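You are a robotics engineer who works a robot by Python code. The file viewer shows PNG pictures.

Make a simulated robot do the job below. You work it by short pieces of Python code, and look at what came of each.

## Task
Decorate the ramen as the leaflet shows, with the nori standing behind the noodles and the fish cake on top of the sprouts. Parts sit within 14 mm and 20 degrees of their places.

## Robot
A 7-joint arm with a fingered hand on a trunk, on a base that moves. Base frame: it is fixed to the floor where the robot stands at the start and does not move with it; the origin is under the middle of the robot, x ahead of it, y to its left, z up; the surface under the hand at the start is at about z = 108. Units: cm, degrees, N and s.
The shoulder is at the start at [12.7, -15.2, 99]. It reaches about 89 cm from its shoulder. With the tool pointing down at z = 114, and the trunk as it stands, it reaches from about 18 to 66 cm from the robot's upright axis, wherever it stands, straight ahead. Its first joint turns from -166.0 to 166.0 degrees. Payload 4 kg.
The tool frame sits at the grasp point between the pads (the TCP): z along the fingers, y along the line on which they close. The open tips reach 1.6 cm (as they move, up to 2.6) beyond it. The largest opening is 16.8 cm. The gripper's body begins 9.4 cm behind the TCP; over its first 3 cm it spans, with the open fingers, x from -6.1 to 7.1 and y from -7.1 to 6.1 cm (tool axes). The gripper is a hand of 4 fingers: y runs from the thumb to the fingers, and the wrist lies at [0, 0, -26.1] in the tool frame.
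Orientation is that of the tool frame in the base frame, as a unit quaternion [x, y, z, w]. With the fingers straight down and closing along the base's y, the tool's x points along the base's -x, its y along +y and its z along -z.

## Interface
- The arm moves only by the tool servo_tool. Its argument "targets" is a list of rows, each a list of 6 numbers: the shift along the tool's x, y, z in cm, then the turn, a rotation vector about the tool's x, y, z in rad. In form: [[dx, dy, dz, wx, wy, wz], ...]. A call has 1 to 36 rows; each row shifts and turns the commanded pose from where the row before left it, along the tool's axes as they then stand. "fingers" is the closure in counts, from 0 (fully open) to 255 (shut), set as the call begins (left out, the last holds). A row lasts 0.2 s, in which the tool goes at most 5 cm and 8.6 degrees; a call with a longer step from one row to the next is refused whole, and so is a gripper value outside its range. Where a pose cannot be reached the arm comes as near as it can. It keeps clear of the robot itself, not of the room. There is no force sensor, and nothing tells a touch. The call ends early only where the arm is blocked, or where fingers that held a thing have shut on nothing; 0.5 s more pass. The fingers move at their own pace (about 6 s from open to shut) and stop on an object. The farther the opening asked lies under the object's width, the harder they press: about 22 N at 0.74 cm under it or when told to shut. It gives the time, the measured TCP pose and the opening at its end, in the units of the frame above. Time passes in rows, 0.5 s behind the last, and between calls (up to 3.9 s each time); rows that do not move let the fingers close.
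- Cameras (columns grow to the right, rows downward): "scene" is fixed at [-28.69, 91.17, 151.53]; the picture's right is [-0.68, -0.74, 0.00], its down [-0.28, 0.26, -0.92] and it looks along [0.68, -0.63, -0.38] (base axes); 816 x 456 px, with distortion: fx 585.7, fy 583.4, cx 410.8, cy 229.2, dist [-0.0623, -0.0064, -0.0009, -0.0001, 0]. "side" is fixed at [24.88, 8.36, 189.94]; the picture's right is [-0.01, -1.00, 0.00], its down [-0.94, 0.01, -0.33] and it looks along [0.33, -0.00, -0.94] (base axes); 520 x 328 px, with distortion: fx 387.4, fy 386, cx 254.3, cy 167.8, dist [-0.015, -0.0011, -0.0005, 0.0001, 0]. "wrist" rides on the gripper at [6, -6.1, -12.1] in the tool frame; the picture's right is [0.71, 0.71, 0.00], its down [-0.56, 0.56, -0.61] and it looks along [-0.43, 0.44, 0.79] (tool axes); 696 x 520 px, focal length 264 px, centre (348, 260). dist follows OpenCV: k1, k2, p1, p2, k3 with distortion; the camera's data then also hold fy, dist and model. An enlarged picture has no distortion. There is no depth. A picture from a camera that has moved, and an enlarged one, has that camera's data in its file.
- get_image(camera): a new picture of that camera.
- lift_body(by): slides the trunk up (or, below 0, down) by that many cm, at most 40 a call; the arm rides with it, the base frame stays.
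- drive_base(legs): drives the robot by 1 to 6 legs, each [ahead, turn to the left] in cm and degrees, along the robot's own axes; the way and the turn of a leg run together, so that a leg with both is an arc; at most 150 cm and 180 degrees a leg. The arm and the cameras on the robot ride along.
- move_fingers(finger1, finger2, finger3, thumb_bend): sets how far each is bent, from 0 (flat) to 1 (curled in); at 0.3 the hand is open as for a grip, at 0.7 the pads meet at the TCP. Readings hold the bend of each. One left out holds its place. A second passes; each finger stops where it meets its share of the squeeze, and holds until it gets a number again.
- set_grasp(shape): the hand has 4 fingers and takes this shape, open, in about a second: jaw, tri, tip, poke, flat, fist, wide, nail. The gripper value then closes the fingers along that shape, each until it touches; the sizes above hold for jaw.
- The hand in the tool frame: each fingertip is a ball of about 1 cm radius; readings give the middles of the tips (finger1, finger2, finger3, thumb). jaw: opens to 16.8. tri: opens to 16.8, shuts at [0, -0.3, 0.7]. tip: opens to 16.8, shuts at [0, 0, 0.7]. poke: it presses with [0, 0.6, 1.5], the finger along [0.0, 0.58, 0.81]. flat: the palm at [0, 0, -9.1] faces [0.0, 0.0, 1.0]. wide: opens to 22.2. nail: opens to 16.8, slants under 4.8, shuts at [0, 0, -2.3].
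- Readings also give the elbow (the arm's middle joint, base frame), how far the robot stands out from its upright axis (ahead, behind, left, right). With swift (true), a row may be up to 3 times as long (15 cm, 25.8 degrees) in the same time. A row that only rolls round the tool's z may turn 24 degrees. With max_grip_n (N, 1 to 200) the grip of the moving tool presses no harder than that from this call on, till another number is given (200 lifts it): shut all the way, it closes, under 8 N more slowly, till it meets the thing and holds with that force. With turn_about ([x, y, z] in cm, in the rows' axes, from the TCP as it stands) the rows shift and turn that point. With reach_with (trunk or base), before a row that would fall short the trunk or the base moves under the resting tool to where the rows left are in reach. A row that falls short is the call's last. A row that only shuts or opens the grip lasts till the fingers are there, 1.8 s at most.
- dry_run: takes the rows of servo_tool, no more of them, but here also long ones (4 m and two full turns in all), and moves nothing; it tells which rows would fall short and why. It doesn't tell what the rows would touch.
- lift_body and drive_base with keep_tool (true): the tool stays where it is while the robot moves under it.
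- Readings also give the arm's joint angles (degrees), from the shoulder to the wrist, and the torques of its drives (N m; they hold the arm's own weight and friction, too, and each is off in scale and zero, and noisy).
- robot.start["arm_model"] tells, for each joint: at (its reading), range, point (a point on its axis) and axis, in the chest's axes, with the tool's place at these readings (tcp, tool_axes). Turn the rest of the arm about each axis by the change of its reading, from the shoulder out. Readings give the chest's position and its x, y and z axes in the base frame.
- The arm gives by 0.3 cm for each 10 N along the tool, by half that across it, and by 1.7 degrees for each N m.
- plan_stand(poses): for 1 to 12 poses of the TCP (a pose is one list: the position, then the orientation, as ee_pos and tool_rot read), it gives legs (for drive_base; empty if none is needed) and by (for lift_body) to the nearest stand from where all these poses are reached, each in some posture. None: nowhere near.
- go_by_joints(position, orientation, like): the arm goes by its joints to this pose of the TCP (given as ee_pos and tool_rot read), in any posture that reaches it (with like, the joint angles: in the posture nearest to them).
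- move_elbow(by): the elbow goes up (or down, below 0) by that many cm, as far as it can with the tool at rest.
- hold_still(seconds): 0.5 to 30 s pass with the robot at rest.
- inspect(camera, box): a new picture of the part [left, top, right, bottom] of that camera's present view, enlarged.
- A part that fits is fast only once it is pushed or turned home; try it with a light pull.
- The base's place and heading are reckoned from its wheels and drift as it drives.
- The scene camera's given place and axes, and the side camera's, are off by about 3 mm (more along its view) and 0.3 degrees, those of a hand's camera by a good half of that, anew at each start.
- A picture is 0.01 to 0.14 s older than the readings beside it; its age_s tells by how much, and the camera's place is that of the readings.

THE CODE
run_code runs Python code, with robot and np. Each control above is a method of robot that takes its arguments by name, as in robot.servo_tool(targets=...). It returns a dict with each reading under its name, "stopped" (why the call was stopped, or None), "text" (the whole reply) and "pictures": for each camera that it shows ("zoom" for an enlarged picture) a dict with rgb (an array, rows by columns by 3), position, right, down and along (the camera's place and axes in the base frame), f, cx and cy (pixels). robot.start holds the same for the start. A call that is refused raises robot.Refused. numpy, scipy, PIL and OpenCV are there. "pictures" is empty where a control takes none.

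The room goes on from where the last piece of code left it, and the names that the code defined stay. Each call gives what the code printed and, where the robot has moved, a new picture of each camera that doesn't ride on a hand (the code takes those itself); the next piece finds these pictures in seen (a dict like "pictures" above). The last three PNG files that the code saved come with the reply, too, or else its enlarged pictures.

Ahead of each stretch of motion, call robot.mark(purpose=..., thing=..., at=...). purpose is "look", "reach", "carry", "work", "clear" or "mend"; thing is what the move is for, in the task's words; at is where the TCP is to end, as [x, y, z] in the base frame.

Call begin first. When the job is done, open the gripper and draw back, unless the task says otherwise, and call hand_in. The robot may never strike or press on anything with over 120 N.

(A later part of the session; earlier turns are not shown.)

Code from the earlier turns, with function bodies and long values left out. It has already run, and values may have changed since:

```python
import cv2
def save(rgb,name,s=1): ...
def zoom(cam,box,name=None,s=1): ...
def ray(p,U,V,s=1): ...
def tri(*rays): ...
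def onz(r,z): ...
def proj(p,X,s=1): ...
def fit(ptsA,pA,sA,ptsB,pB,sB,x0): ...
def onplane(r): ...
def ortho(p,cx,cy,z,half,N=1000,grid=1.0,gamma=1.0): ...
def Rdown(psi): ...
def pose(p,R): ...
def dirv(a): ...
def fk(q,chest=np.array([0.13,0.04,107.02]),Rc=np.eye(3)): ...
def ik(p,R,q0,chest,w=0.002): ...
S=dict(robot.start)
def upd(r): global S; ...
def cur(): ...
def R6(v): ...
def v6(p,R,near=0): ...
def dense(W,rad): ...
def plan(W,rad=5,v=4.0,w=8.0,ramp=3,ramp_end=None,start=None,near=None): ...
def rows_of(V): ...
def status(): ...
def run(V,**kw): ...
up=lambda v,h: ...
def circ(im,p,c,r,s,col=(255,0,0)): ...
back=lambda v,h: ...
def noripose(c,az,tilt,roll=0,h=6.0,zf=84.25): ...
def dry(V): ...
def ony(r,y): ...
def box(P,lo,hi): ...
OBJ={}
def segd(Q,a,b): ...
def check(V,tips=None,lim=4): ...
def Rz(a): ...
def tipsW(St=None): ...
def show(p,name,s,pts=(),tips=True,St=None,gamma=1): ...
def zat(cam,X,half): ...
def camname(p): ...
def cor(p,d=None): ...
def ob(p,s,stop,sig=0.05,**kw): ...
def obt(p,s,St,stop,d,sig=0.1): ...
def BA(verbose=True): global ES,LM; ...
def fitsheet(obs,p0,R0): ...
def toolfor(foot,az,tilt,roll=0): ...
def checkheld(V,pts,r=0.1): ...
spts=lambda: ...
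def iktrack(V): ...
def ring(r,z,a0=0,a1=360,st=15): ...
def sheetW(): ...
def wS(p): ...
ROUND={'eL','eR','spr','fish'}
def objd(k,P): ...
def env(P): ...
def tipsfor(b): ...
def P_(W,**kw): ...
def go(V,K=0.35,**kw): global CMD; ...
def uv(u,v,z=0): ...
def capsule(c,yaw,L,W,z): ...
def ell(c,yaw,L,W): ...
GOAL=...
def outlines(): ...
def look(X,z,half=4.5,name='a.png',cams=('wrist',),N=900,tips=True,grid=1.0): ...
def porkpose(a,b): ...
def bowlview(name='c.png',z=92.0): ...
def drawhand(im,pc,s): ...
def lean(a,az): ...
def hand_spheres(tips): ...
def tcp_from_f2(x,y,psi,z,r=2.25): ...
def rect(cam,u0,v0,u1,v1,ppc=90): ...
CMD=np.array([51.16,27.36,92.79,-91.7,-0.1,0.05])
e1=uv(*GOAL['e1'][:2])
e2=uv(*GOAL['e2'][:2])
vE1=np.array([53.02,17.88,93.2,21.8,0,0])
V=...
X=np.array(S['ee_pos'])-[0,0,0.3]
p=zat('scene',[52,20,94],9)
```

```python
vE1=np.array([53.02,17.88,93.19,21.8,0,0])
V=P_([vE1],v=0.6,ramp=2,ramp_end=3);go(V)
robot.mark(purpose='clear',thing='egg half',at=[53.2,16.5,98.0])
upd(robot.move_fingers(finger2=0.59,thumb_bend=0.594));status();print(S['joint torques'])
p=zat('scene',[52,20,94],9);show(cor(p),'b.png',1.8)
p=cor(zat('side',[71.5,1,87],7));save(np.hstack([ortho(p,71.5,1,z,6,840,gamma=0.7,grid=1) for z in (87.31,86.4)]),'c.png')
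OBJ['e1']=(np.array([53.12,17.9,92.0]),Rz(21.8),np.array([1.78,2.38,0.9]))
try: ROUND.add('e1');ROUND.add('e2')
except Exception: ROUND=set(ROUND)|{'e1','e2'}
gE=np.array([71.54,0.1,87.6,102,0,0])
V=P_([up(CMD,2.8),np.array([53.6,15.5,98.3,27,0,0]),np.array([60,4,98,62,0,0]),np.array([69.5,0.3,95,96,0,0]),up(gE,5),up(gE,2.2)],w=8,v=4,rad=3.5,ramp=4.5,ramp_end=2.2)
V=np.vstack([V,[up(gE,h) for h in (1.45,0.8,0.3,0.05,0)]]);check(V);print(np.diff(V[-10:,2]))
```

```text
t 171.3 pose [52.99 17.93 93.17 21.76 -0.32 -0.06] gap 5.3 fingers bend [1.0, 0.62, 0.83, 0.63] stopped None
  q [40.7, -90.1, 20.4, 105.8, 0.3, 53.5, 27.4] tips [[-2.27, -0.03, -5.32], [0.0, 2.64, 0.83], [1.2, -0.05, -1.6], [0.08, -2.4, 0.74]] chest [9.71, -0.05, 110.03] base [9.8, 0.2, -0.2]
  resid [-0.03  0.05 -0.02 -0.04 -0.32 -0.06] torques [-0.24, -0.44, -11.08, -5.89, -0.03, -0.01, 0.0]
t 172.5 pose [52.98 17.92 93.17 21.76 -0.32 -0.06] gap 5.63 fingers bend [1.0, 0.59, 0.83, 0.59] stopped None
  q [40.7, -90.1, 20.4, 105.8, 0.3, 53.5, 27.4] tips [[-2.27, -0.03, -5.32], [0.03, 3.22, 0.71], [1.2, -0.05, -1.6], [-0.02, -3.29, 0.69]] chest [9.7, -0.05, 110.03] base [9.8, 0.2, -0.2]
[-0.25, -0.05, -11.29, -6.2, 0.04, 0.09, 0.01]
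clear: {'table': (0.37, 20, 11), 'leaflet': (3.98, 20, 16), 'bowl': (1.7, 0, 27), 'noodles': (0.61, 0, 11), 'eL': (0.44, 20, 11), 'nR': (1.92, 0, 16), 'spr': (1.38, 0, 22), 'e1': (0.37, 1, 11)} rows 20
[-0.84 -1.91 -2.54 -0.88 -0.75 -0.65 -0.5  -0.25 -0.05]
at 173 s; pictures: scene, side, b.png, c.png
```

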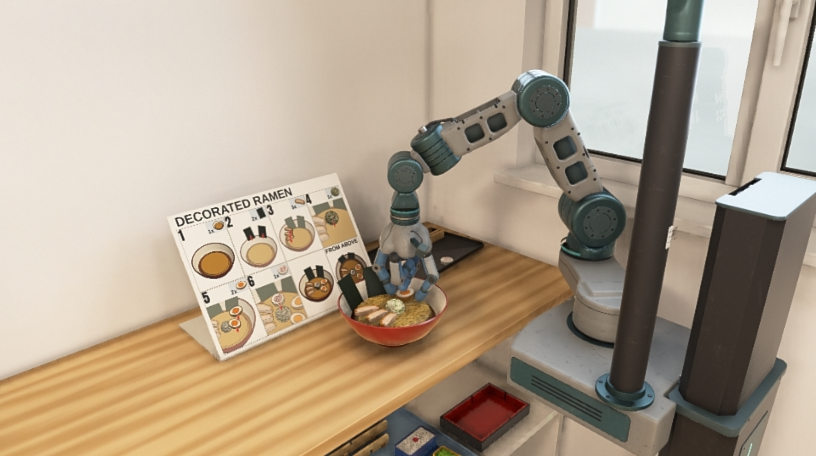

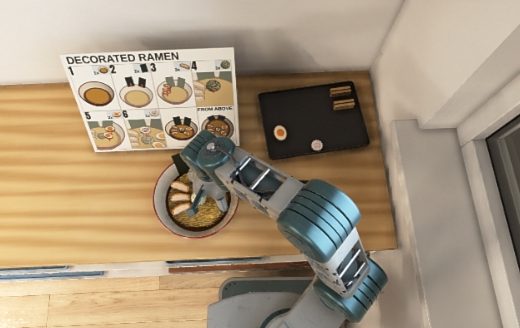

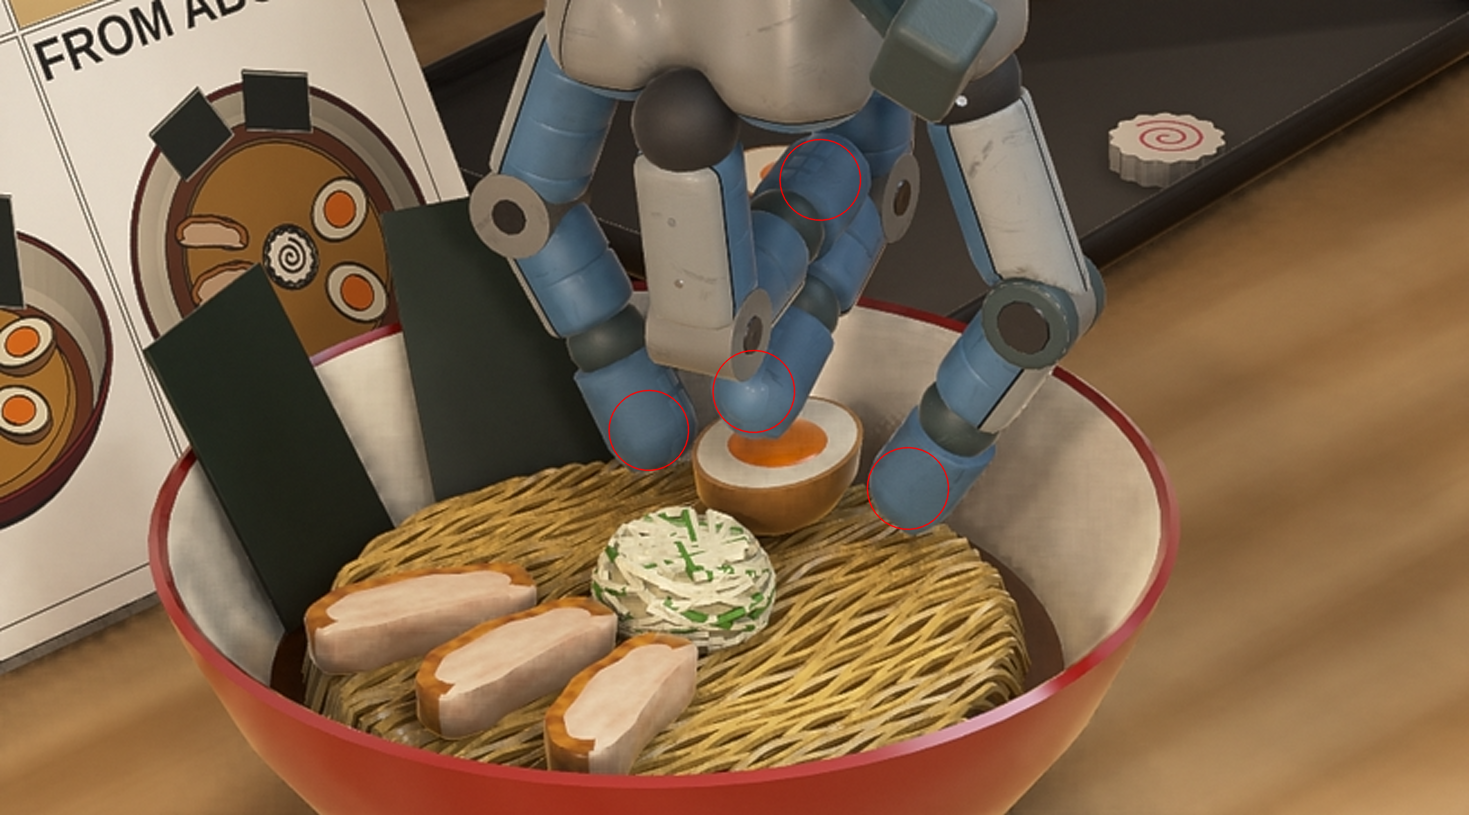

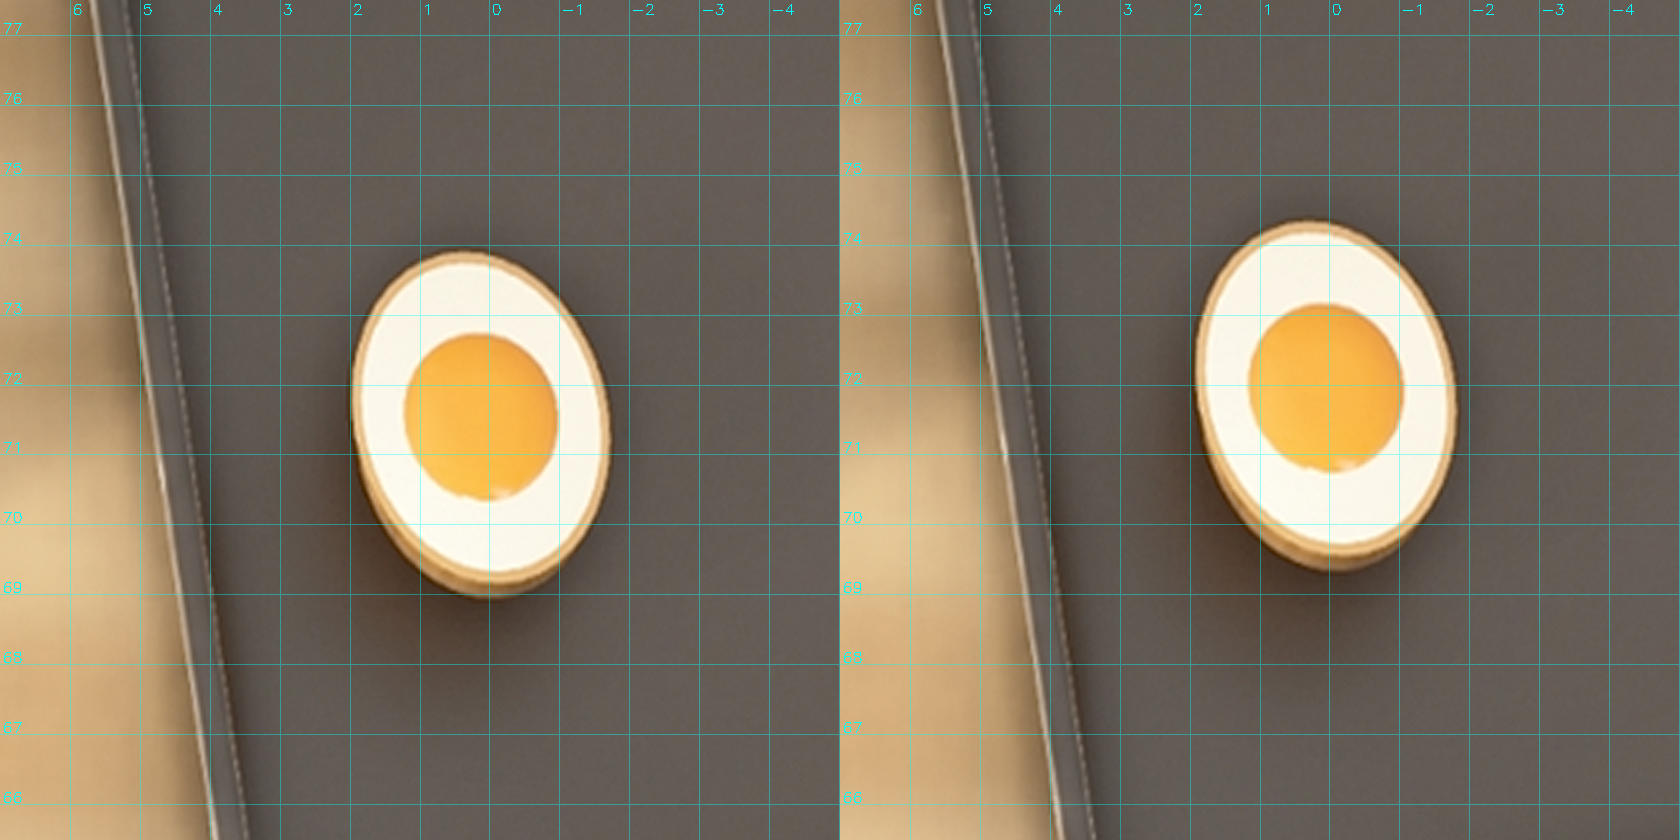

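```python
gE=np.array([71.56,-0.02,87.64,102,0,0])
V=P_([up(CMD,2.8),np.array([53.6,15.5,98.3,27,0,0]),np.array([60,4,98,62,0,0]),np.array([69.5,0.2,95,96,0,0]),up(gE,5),up(gE,2.2)],w=8,v=4,rad=3.5,ramp=4.5,ramp_end=2.2)
V=np.vstack([V,[up(gE,h) for h in (1.45,0.8,0.3,0.05,0)]])
robot.mark(purpose='reach',thing='egg half',at=[float(x) for x in gE[:3]])
go(V)
ps=look([71.5,0.1,87.3],87.3,half=5,cams=('wrist','side'),name='a.png',N=850)
p=zat('scene',[71.5,0.1,89],7);show(cor(p),'b.png',1.8,gamma=0.7)
bowlview('c.png',92.9)
```

```text
t 176.7 pose [ 71.47  -0.06  87.58 101.93  -0.23  -0.02] gap 5.63 fingers bend [1.0, 0.59, 0.83, 0.59] stopped None
  q [46.6, -61.6, 42.2, 82.1, 0.0, 55.6, -86.8] tips [[-2.27, -0.03, -5.32], [0.03, 3.22, 0.71], [1.2, -0.05, -1.6], [-0.02, -3.29, 0.69]] chest [9.81, 0.16, 109.93] base [9.8, 0.2, -0.2]
  resid [-0.09 -0.04 -0.06 -0.07 -0.23 -0.02] torques [-0.03, -0.28, -14.93, -6.1, 0.04, -0.05, 0.02]
at 177 s; pictures: scene, side, a.png, b.png, c.png
```

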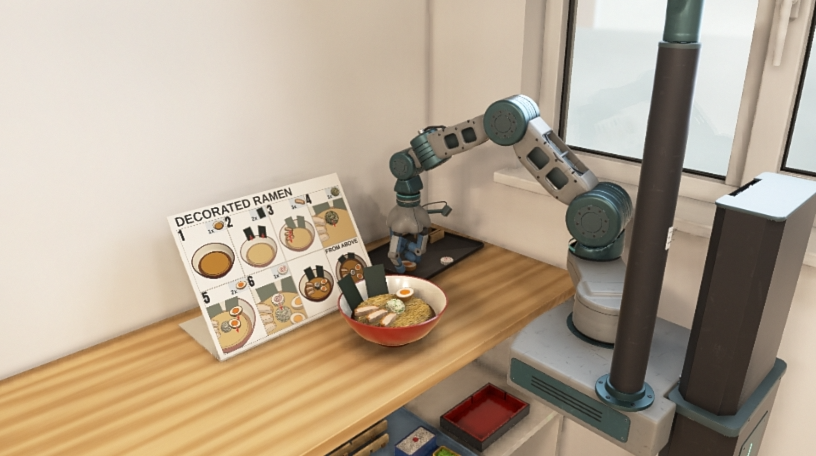

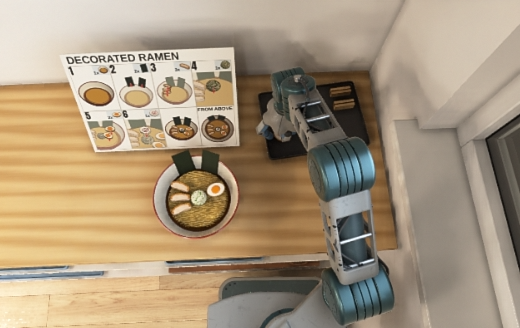

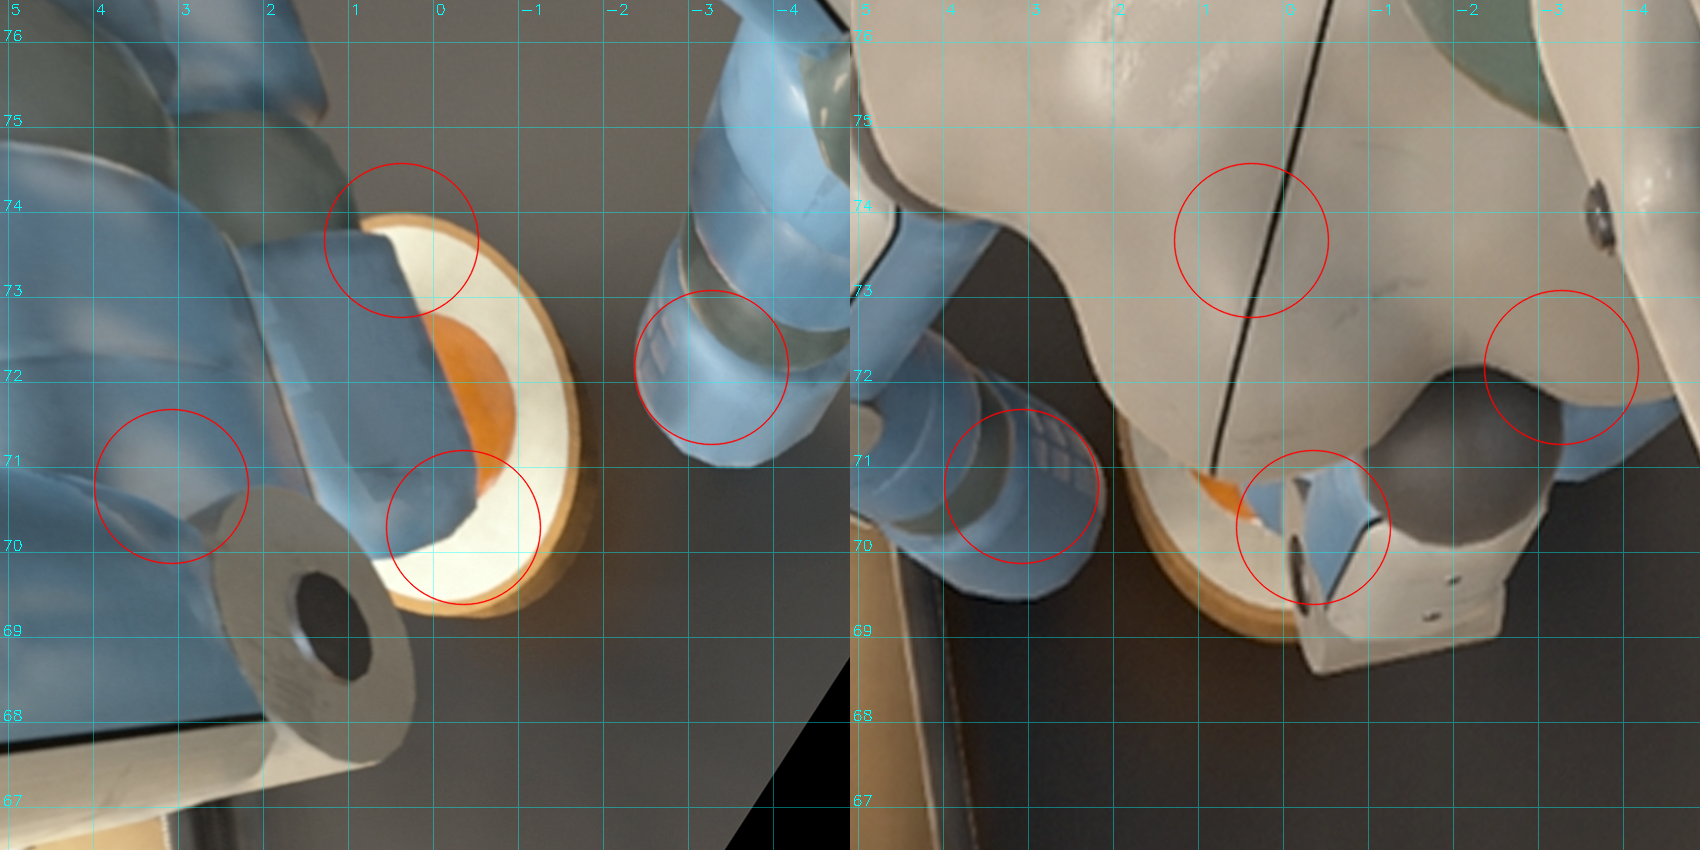

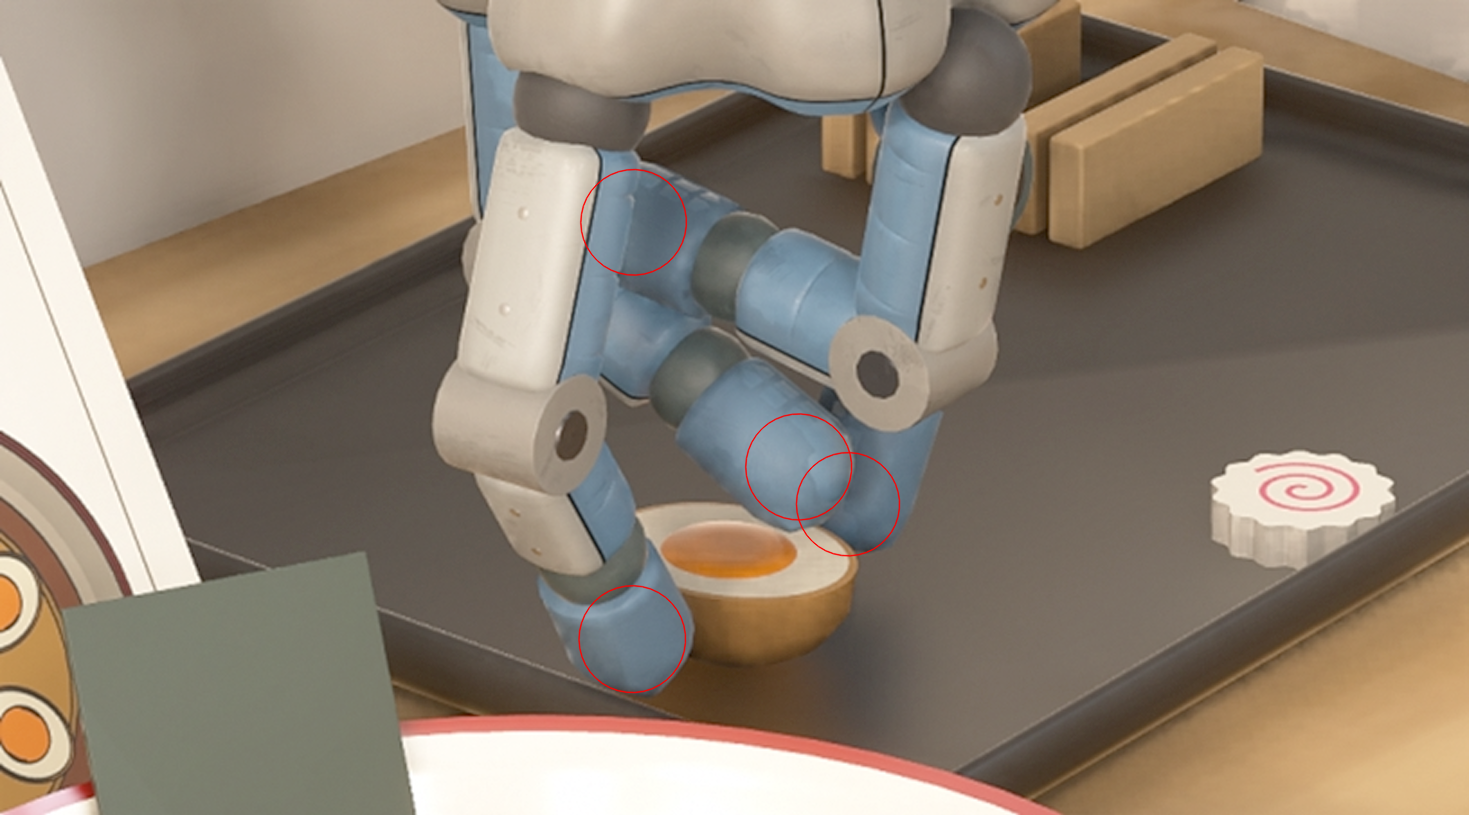

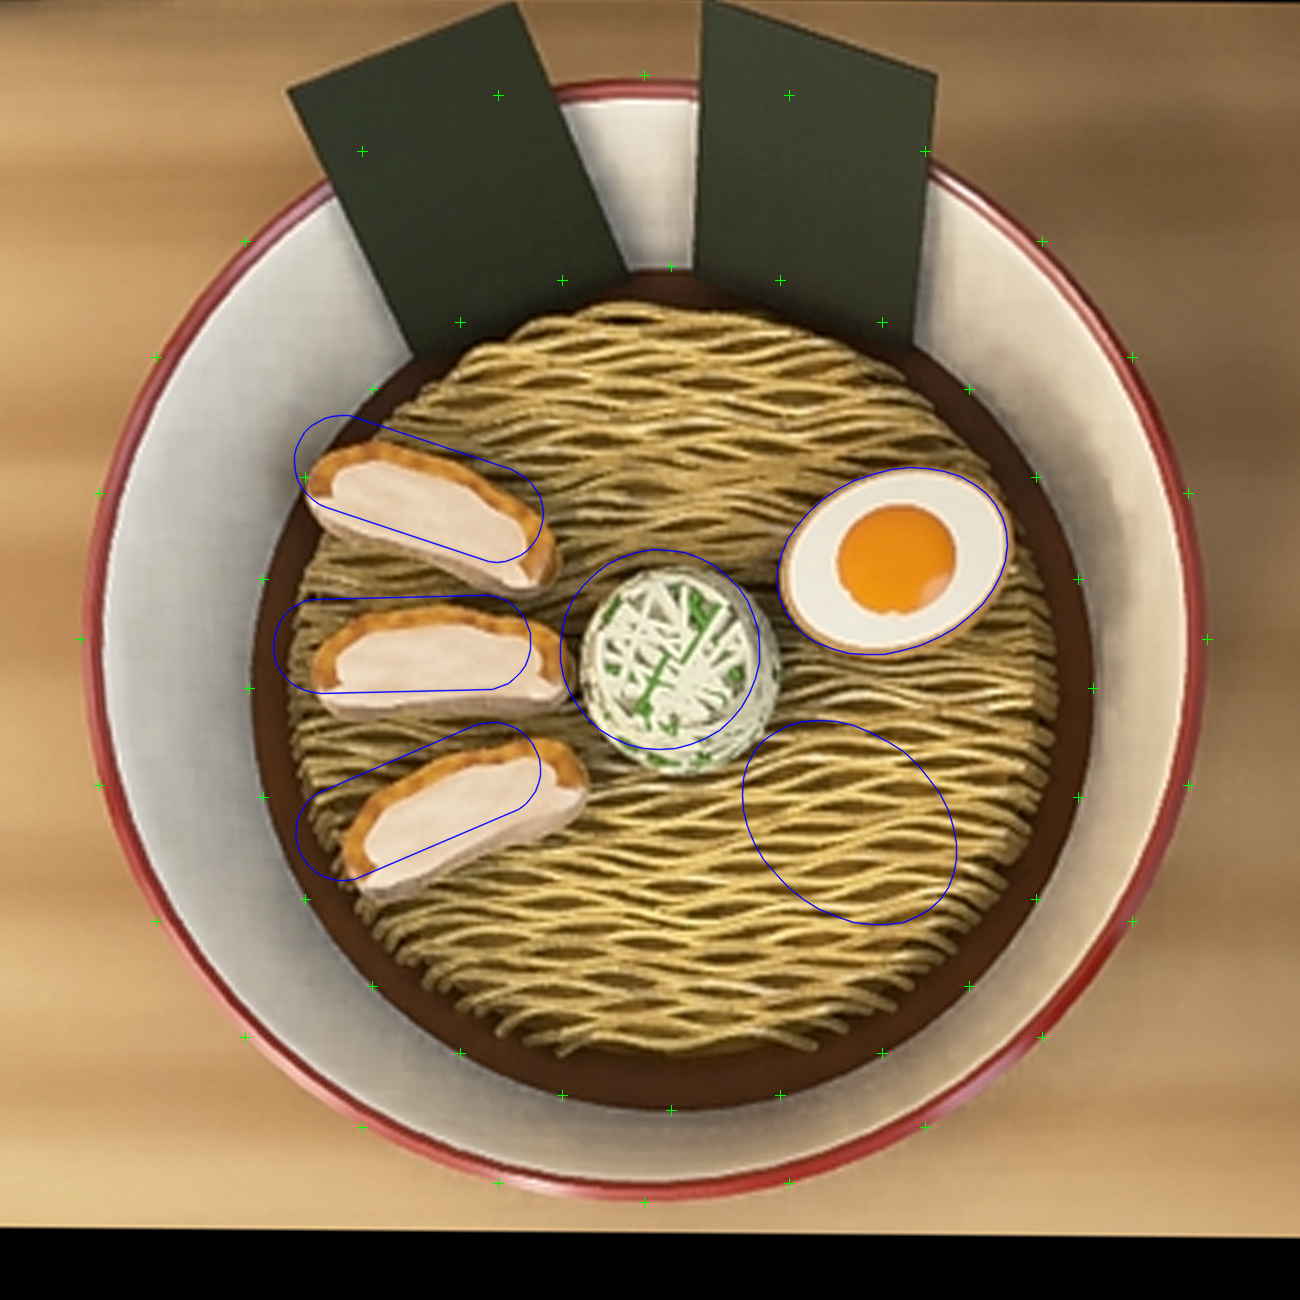

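```python
upd(robot.move_fingers(finger2=0.643,thumb_bend=0.636));status()
upd(robot.hold_still(seconds=0.7));status();print(S['joint torques'])
t=S['fingertips'];d=t[1][1]-t[3][1];print('distance',d)
vE2=np.array([e2[0]+0.1,e2[1]+0.0,93.2,139.8,0,0])
if 4.8<d<5.25:
    robot.mark(purpose='carry',thing='egg half',at=[float(x) for x in vE2[:3]])
    V=np.array([up(CMD,dz) for dz in (0,0.08,0.3,0.7,1.2)]);go(V)
X=np.array(S['ee_pos'])-[0,0,0.3]
ps=look(X,X[2],half=5,cams=('wrist','side'),name='a.png',N=850)
p=zat('scene',[71.5,0.1,89],7);show(cor(p),'b.png',1.8,gamma=0.7)
```

```text
t 178.0 pose [ 71.47  -0.05  87.6  101.93  -0.23  -0.02] gap 5.35 fingers bend [1.0, 0.62, 0.83, 0.63] stopped None
  q [46.6, -61.7, 42.2, 82.1, 0.0, 55.6, -86.8] tips [[-2.27, -0.03, -5.32], [0.0, 2.68, 0.85], [1.2, -0.05, -1.6], [0.05, -2.5, 0.65]] chest [9.81, 0.17, 109.93] base [9.8, 0.2, -0.2]
t 178.7 pose [ 71.47  -0.06  87.59 101.93  -0.23  -0.02] gap 5.28 fingers bend [1.0, 0.62, 0.83, 0.63] stopped None
  q [46.6, -61.7, 42.2, 82.1, 0.0, 55.6, -86.8] tips [[-2.27, -0.03, -5.32], [0.0, 2.68, 0.85], [1.2, -0.05, -1.6], [-0.01, -2.44, 0.57]] chest [9.81, 0.17, 109.93] base [9.8, 0.2, -0.2]
[-0.22, -0.01, -14.98, -6.44, 0.01, 0.04, 0.01]
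distance 5.12
t 179.9 pose [ 71.5   -0.03  88.87 101.93  -0.23  -0.02] gap 5.28 fingers bend [1.0, 0.62, 0.83, 0.63] stopped None
  q [46.3, -61.3, 40.8, 81.8, 0.0, 57.3, -86.8] tips [[-2.27, -0.03, -5.32], [0.0, 2.68, 0.85], [1.2, -0.05, -1.6], [-0.01, -2.44, 0.57]] chest [9.81, 0.17, 109.93] base [9.8, 0.2, -0.2]
  resid [-0.03  0.    0.05 -0.04 -0.15 -0.02] torques [0.4, -0.22, -15.16, -6.13, 0.05, 0.08, -0.05]
at 180 s; pictures: scene, side, a.png, b.png
```

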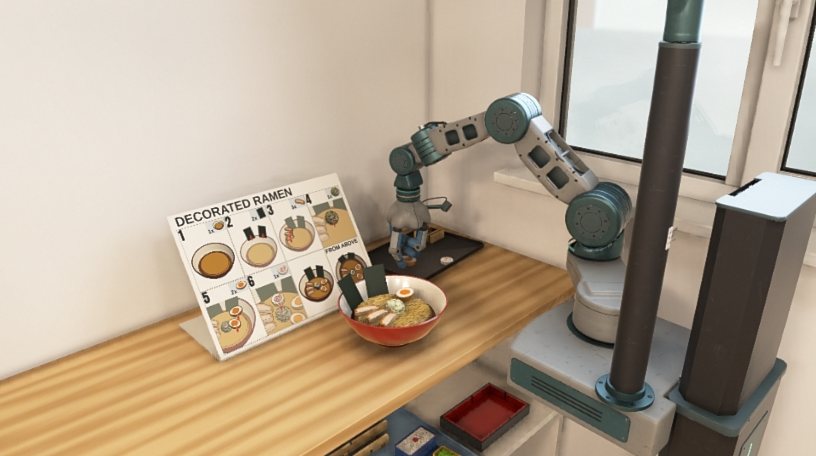

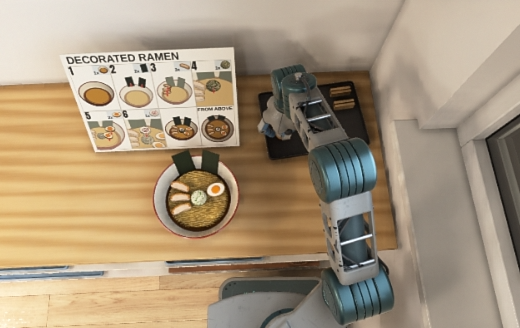

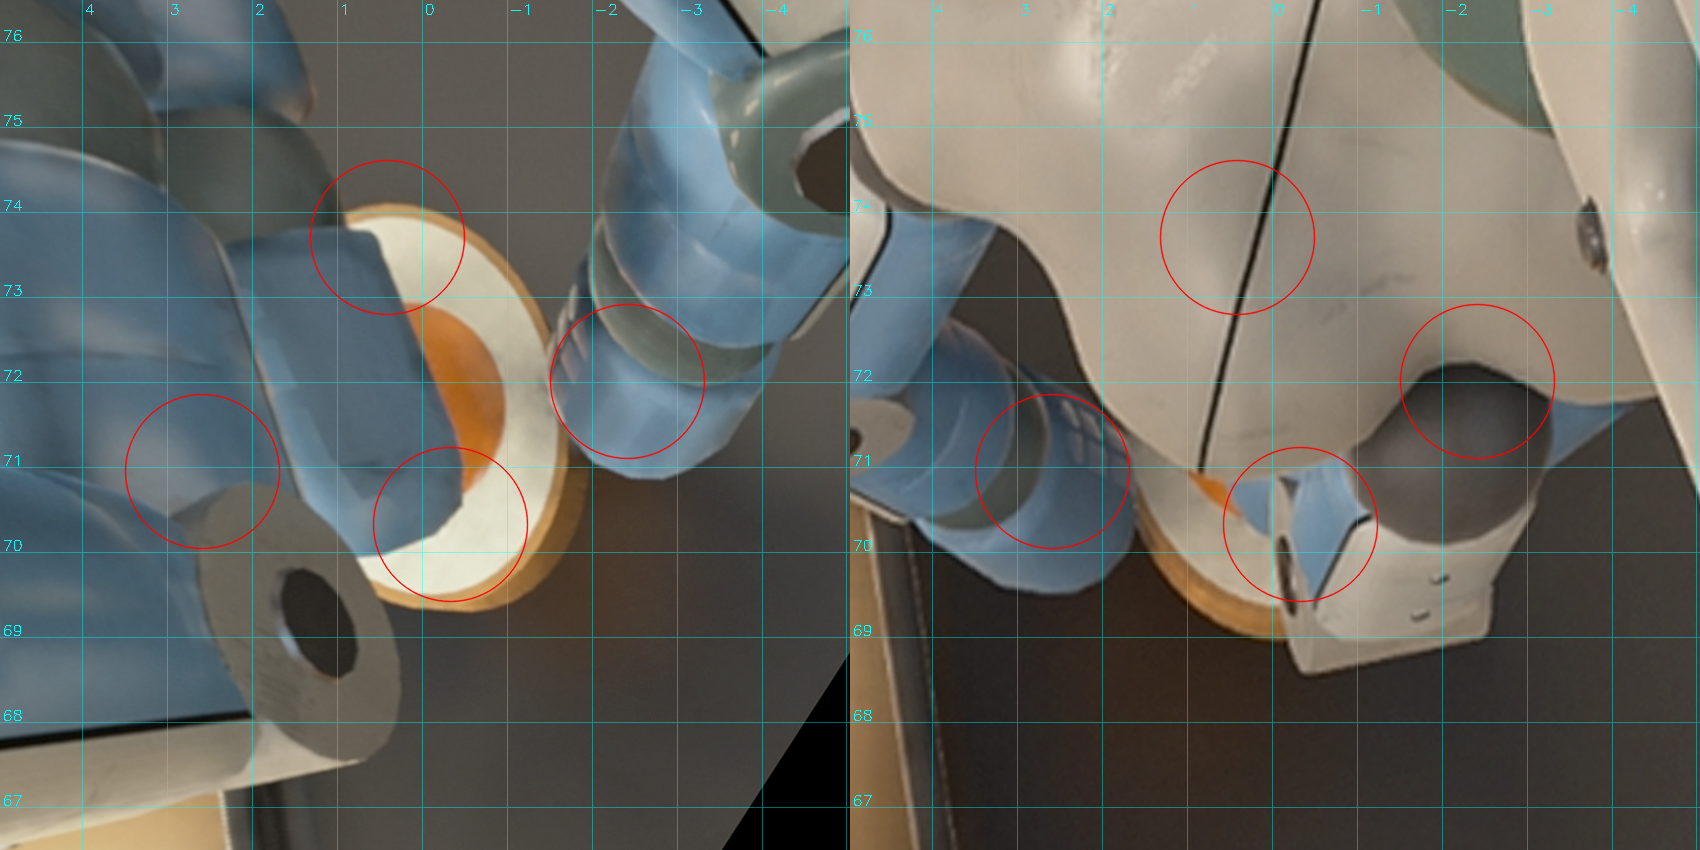

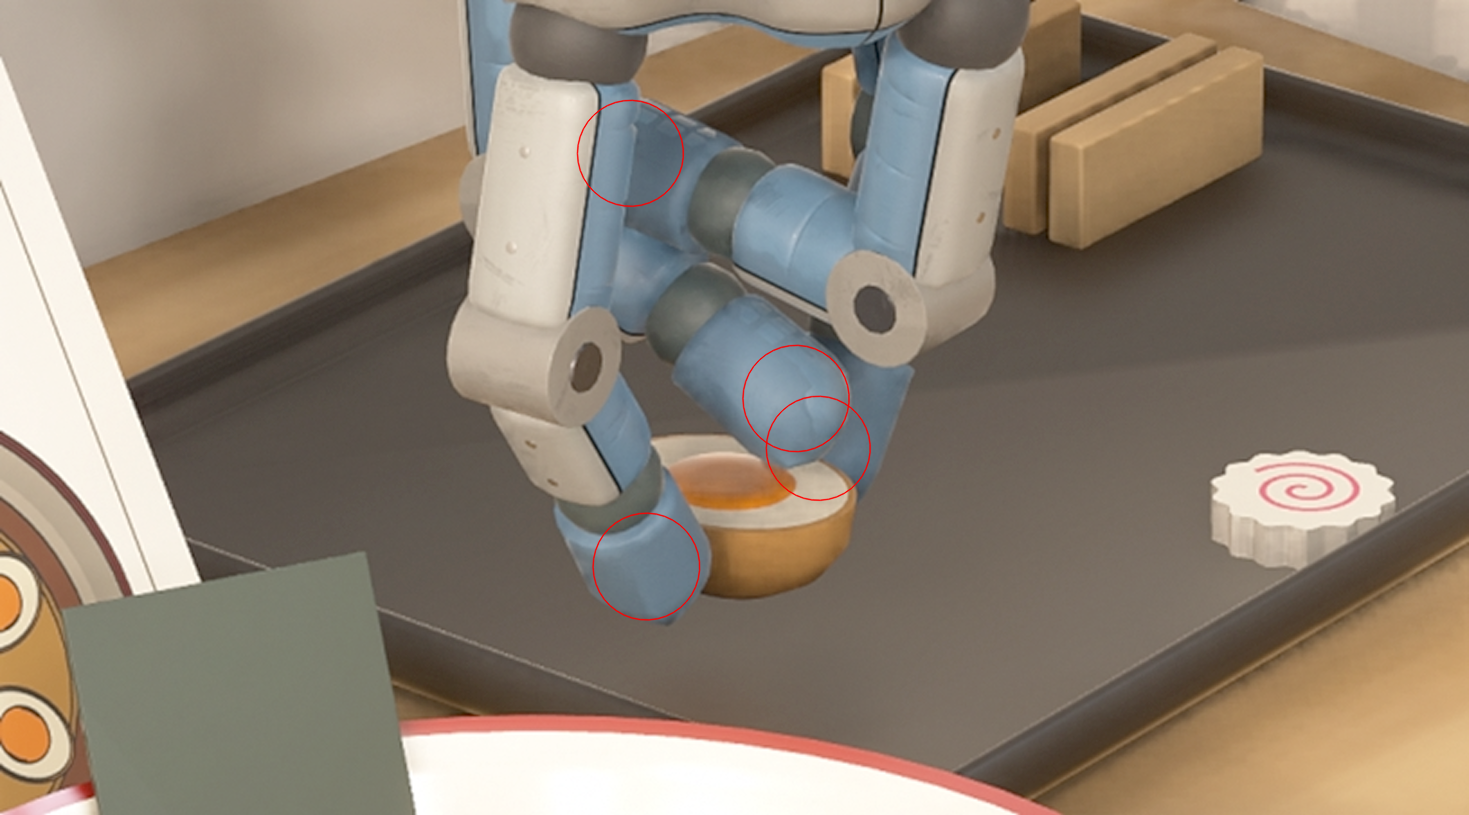

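```python
OBJ.pop('eL',None)
vE2=np.array([47.66,18.62,93.19,139.8,0,0])
robot.mark(purpose='carry',thing='egg half',at=[float(x) for x in vE2[:3]])
V=P_([np.array([70.3,0.4,92.5,103,0,0]),np.array([58,5,98.5,120,0,0]),np.array([49,15,98.5,136,0,0]),vE2+[0,-0.4,4.8,-0.5,0,0],up(vE2,2.0)],w=6.5,v=3.3,rad=5,ramp=4,ramp_end=4)
check(V);checkheld(V,[[2.4*np.cos(a)-0.18,1.8*np.sin(a)+0.1,z] for a in np.arange(0,6.3,0.5) for z in (0.3,2.05)]);check(vE2,tips=[[-2.27,0,-5.3],[0,3.1,.7],[1.2,0,-1.6],[0,-2.95,.7]],lim=3)
go(V)
X=np.array(S['ee_pos'])-[0,0,0.3]
ps=look(X,X[2],half=6,cams=('wrist','side'),name='a.png',N=850)
p=zat('scene',[50,20,94],9);show(cor(p),'b.png',1.8)
```

```text
clear: {'table': (1.47, 0, 11), 'bowl': (2.94, 9, 11), 'noodles': (2.47, 15, 11), 'spr': (2.91, 15, 33), 'e1': (1.6, 15, 33)} rows 15
held clear {'table': (1.13, 0), 'bowl': (2.42, 15), 'noodles': (2.14, 15), 'spr': (0.54, 15), 'e1': (1.49, 15)}
clear: {'bowl': (2.28, 0, 5), 'noodles': (0.62, 0, 11), 'spr': (1.84, 0, 25), 'e1': (0.46, 0, 34)} rows 0
t 183.4 pose [ 47.75  18.6   95.45 139.9    0.26  -0.01] gap 5.28 fingers bend [1.0, 0.62, 0.83, 0.63] stopped None
  q [43.5, -99.7, 15.1, 108.5, -0.3, 56.6, -83.4] tips [[-2.27, -0.03, -5.32], [0.0, 2.68, 0.85], [1.2, -0.05, -1.6], [-0.01, -2.44, 0.57]] chest [9.79, 0.15, 109.95] base [9.8, 0.2, -0.2]
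  resid [ 0.09 -0.02  0.26  0.1   0.26 -0.01] torques [-1.02, 0.35, -9.91, -6.39, -0.05, -0.03, 0.04]
at 183 s; pictures: scene, side, a.png, b.png
```

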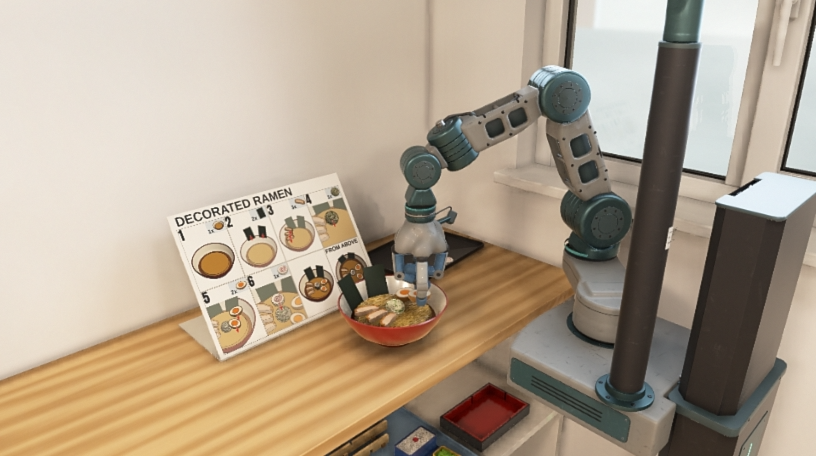

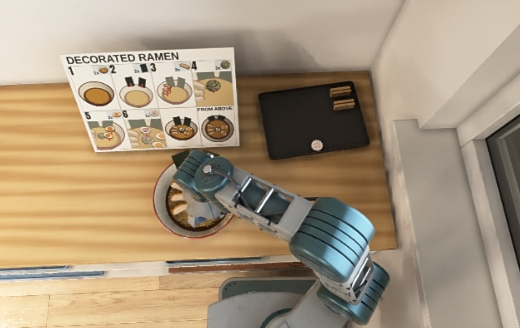

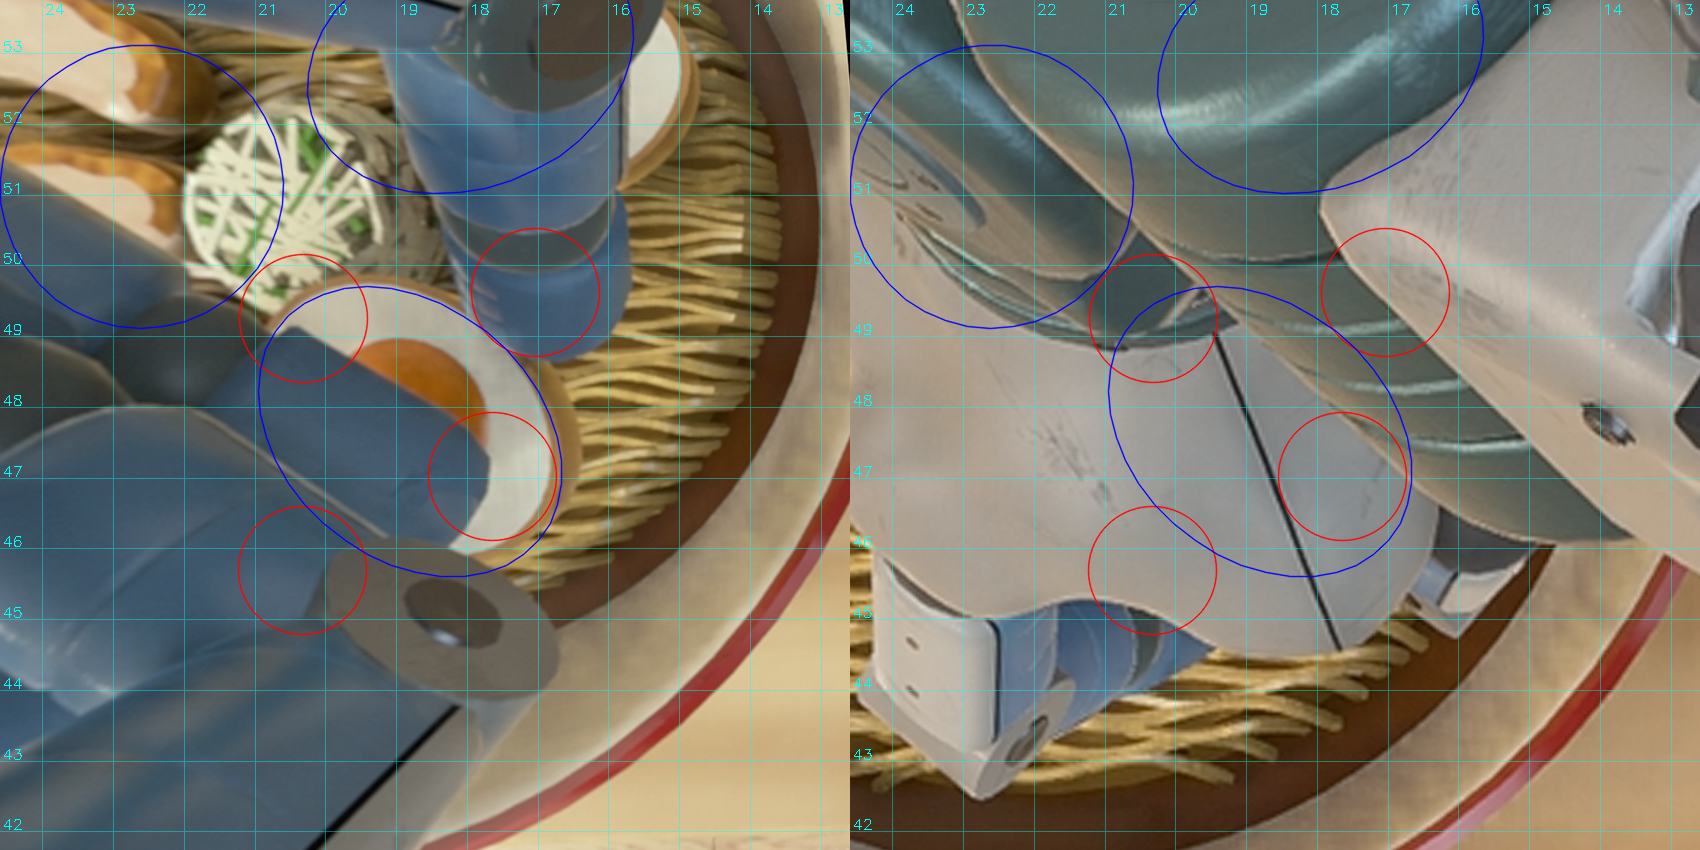

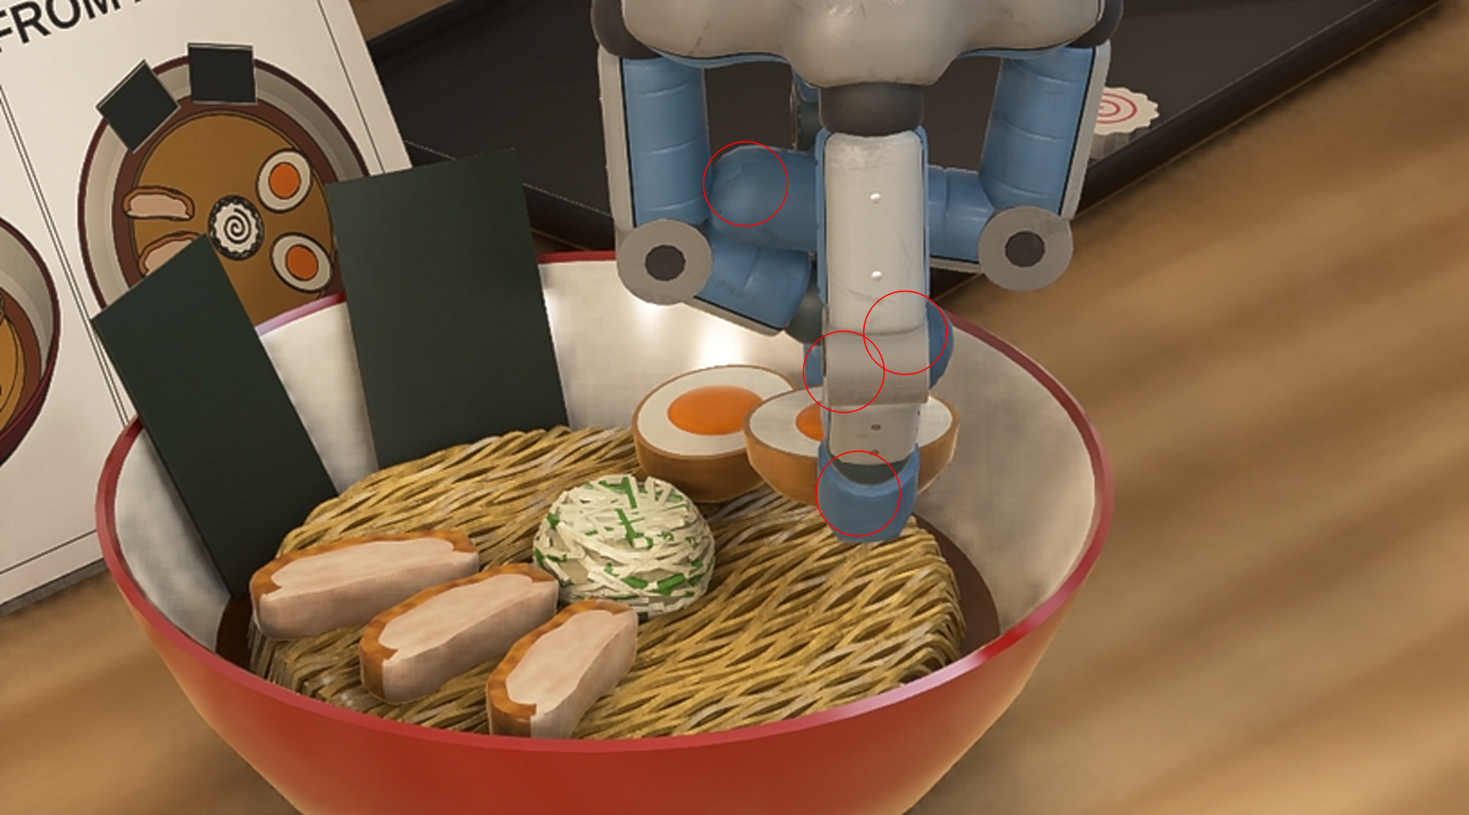

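```python
vE2=np.array([47.72,18.62,93.17,139.8,0,0])
V=P_([vE2],v=0.65,ramp=2,ramp_end=3);go(V)
p=zat('scene',[50,20,94],9);show(cor(p),'a.png',1.8)
robot.mark(purpose='clear',thing='egg half',at=[48.0,16.5,98.0])
upd(robot.move_fingers(finger2=0.599,thumb_bend=0.604));status();print(S['joint torques'])
p=zat('scene',[50,20,94],9);show(cor(p),'b.png',1.8)
p=cor(zat('side',[68,-10.4,86.4],5));pf=p;save(np.hstack([ortho(p,68,-10.4,86.4,4,880,gamma=0.8,grid=1),cv2.resize(rect('scene',33.5,19.5,39.5,25.5,140),(880,880))]),'c.png')
```

```text
t 184.9 pose [ 47.59  18.66  93.2  139.9    0.26  -0.01] gap 5.28 fingers bend [1.0, 0.62, 0.83, 0.63] stopped None
  q [43.7, -99.8, 17.2, 110.3, -0.3, 52.6, -83.4] tips [[-2.27, -0.03, -5.32], [0.0, 2.68, 0.85], [1.2, -0.05, -1.6], [-0.01, -2.44, 0.57]] chest [9.8, 0.16, 109.96] base [9.8, 0.2, -0.2]
  resid [-0.13  0.04  0.03  0.1   0.26 -0.01] torques [0.15, -0.47, -10.62, -5.89, 0.12, 0.0, 0.03]
t 186.2 pose [ 47.6   18.66  93.2  139.9    0.26  -0.01] gap 5.52 fingers bend [1.0, 0.59, 0.83, 0.6] stopped None
  q [43.7, -99.8, 17.2, 110.3, -0.3, 52.6, -83.4] tips [[-2.27, -0.03, -5.32], [-0.05, 3.21, 0.62], [1.2, -0.05, -1.6], [-0.07, -2.97, 0.64]] chest [9.8, 0.17, 109.95] base [9.8, 0.2, -0.2]
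[-0.3, -0.05, -10.56, -6.15, 0.05, 0.08, 0.0]
at 186 s; pictures: scene, side, a.png, b.png, c.png
```

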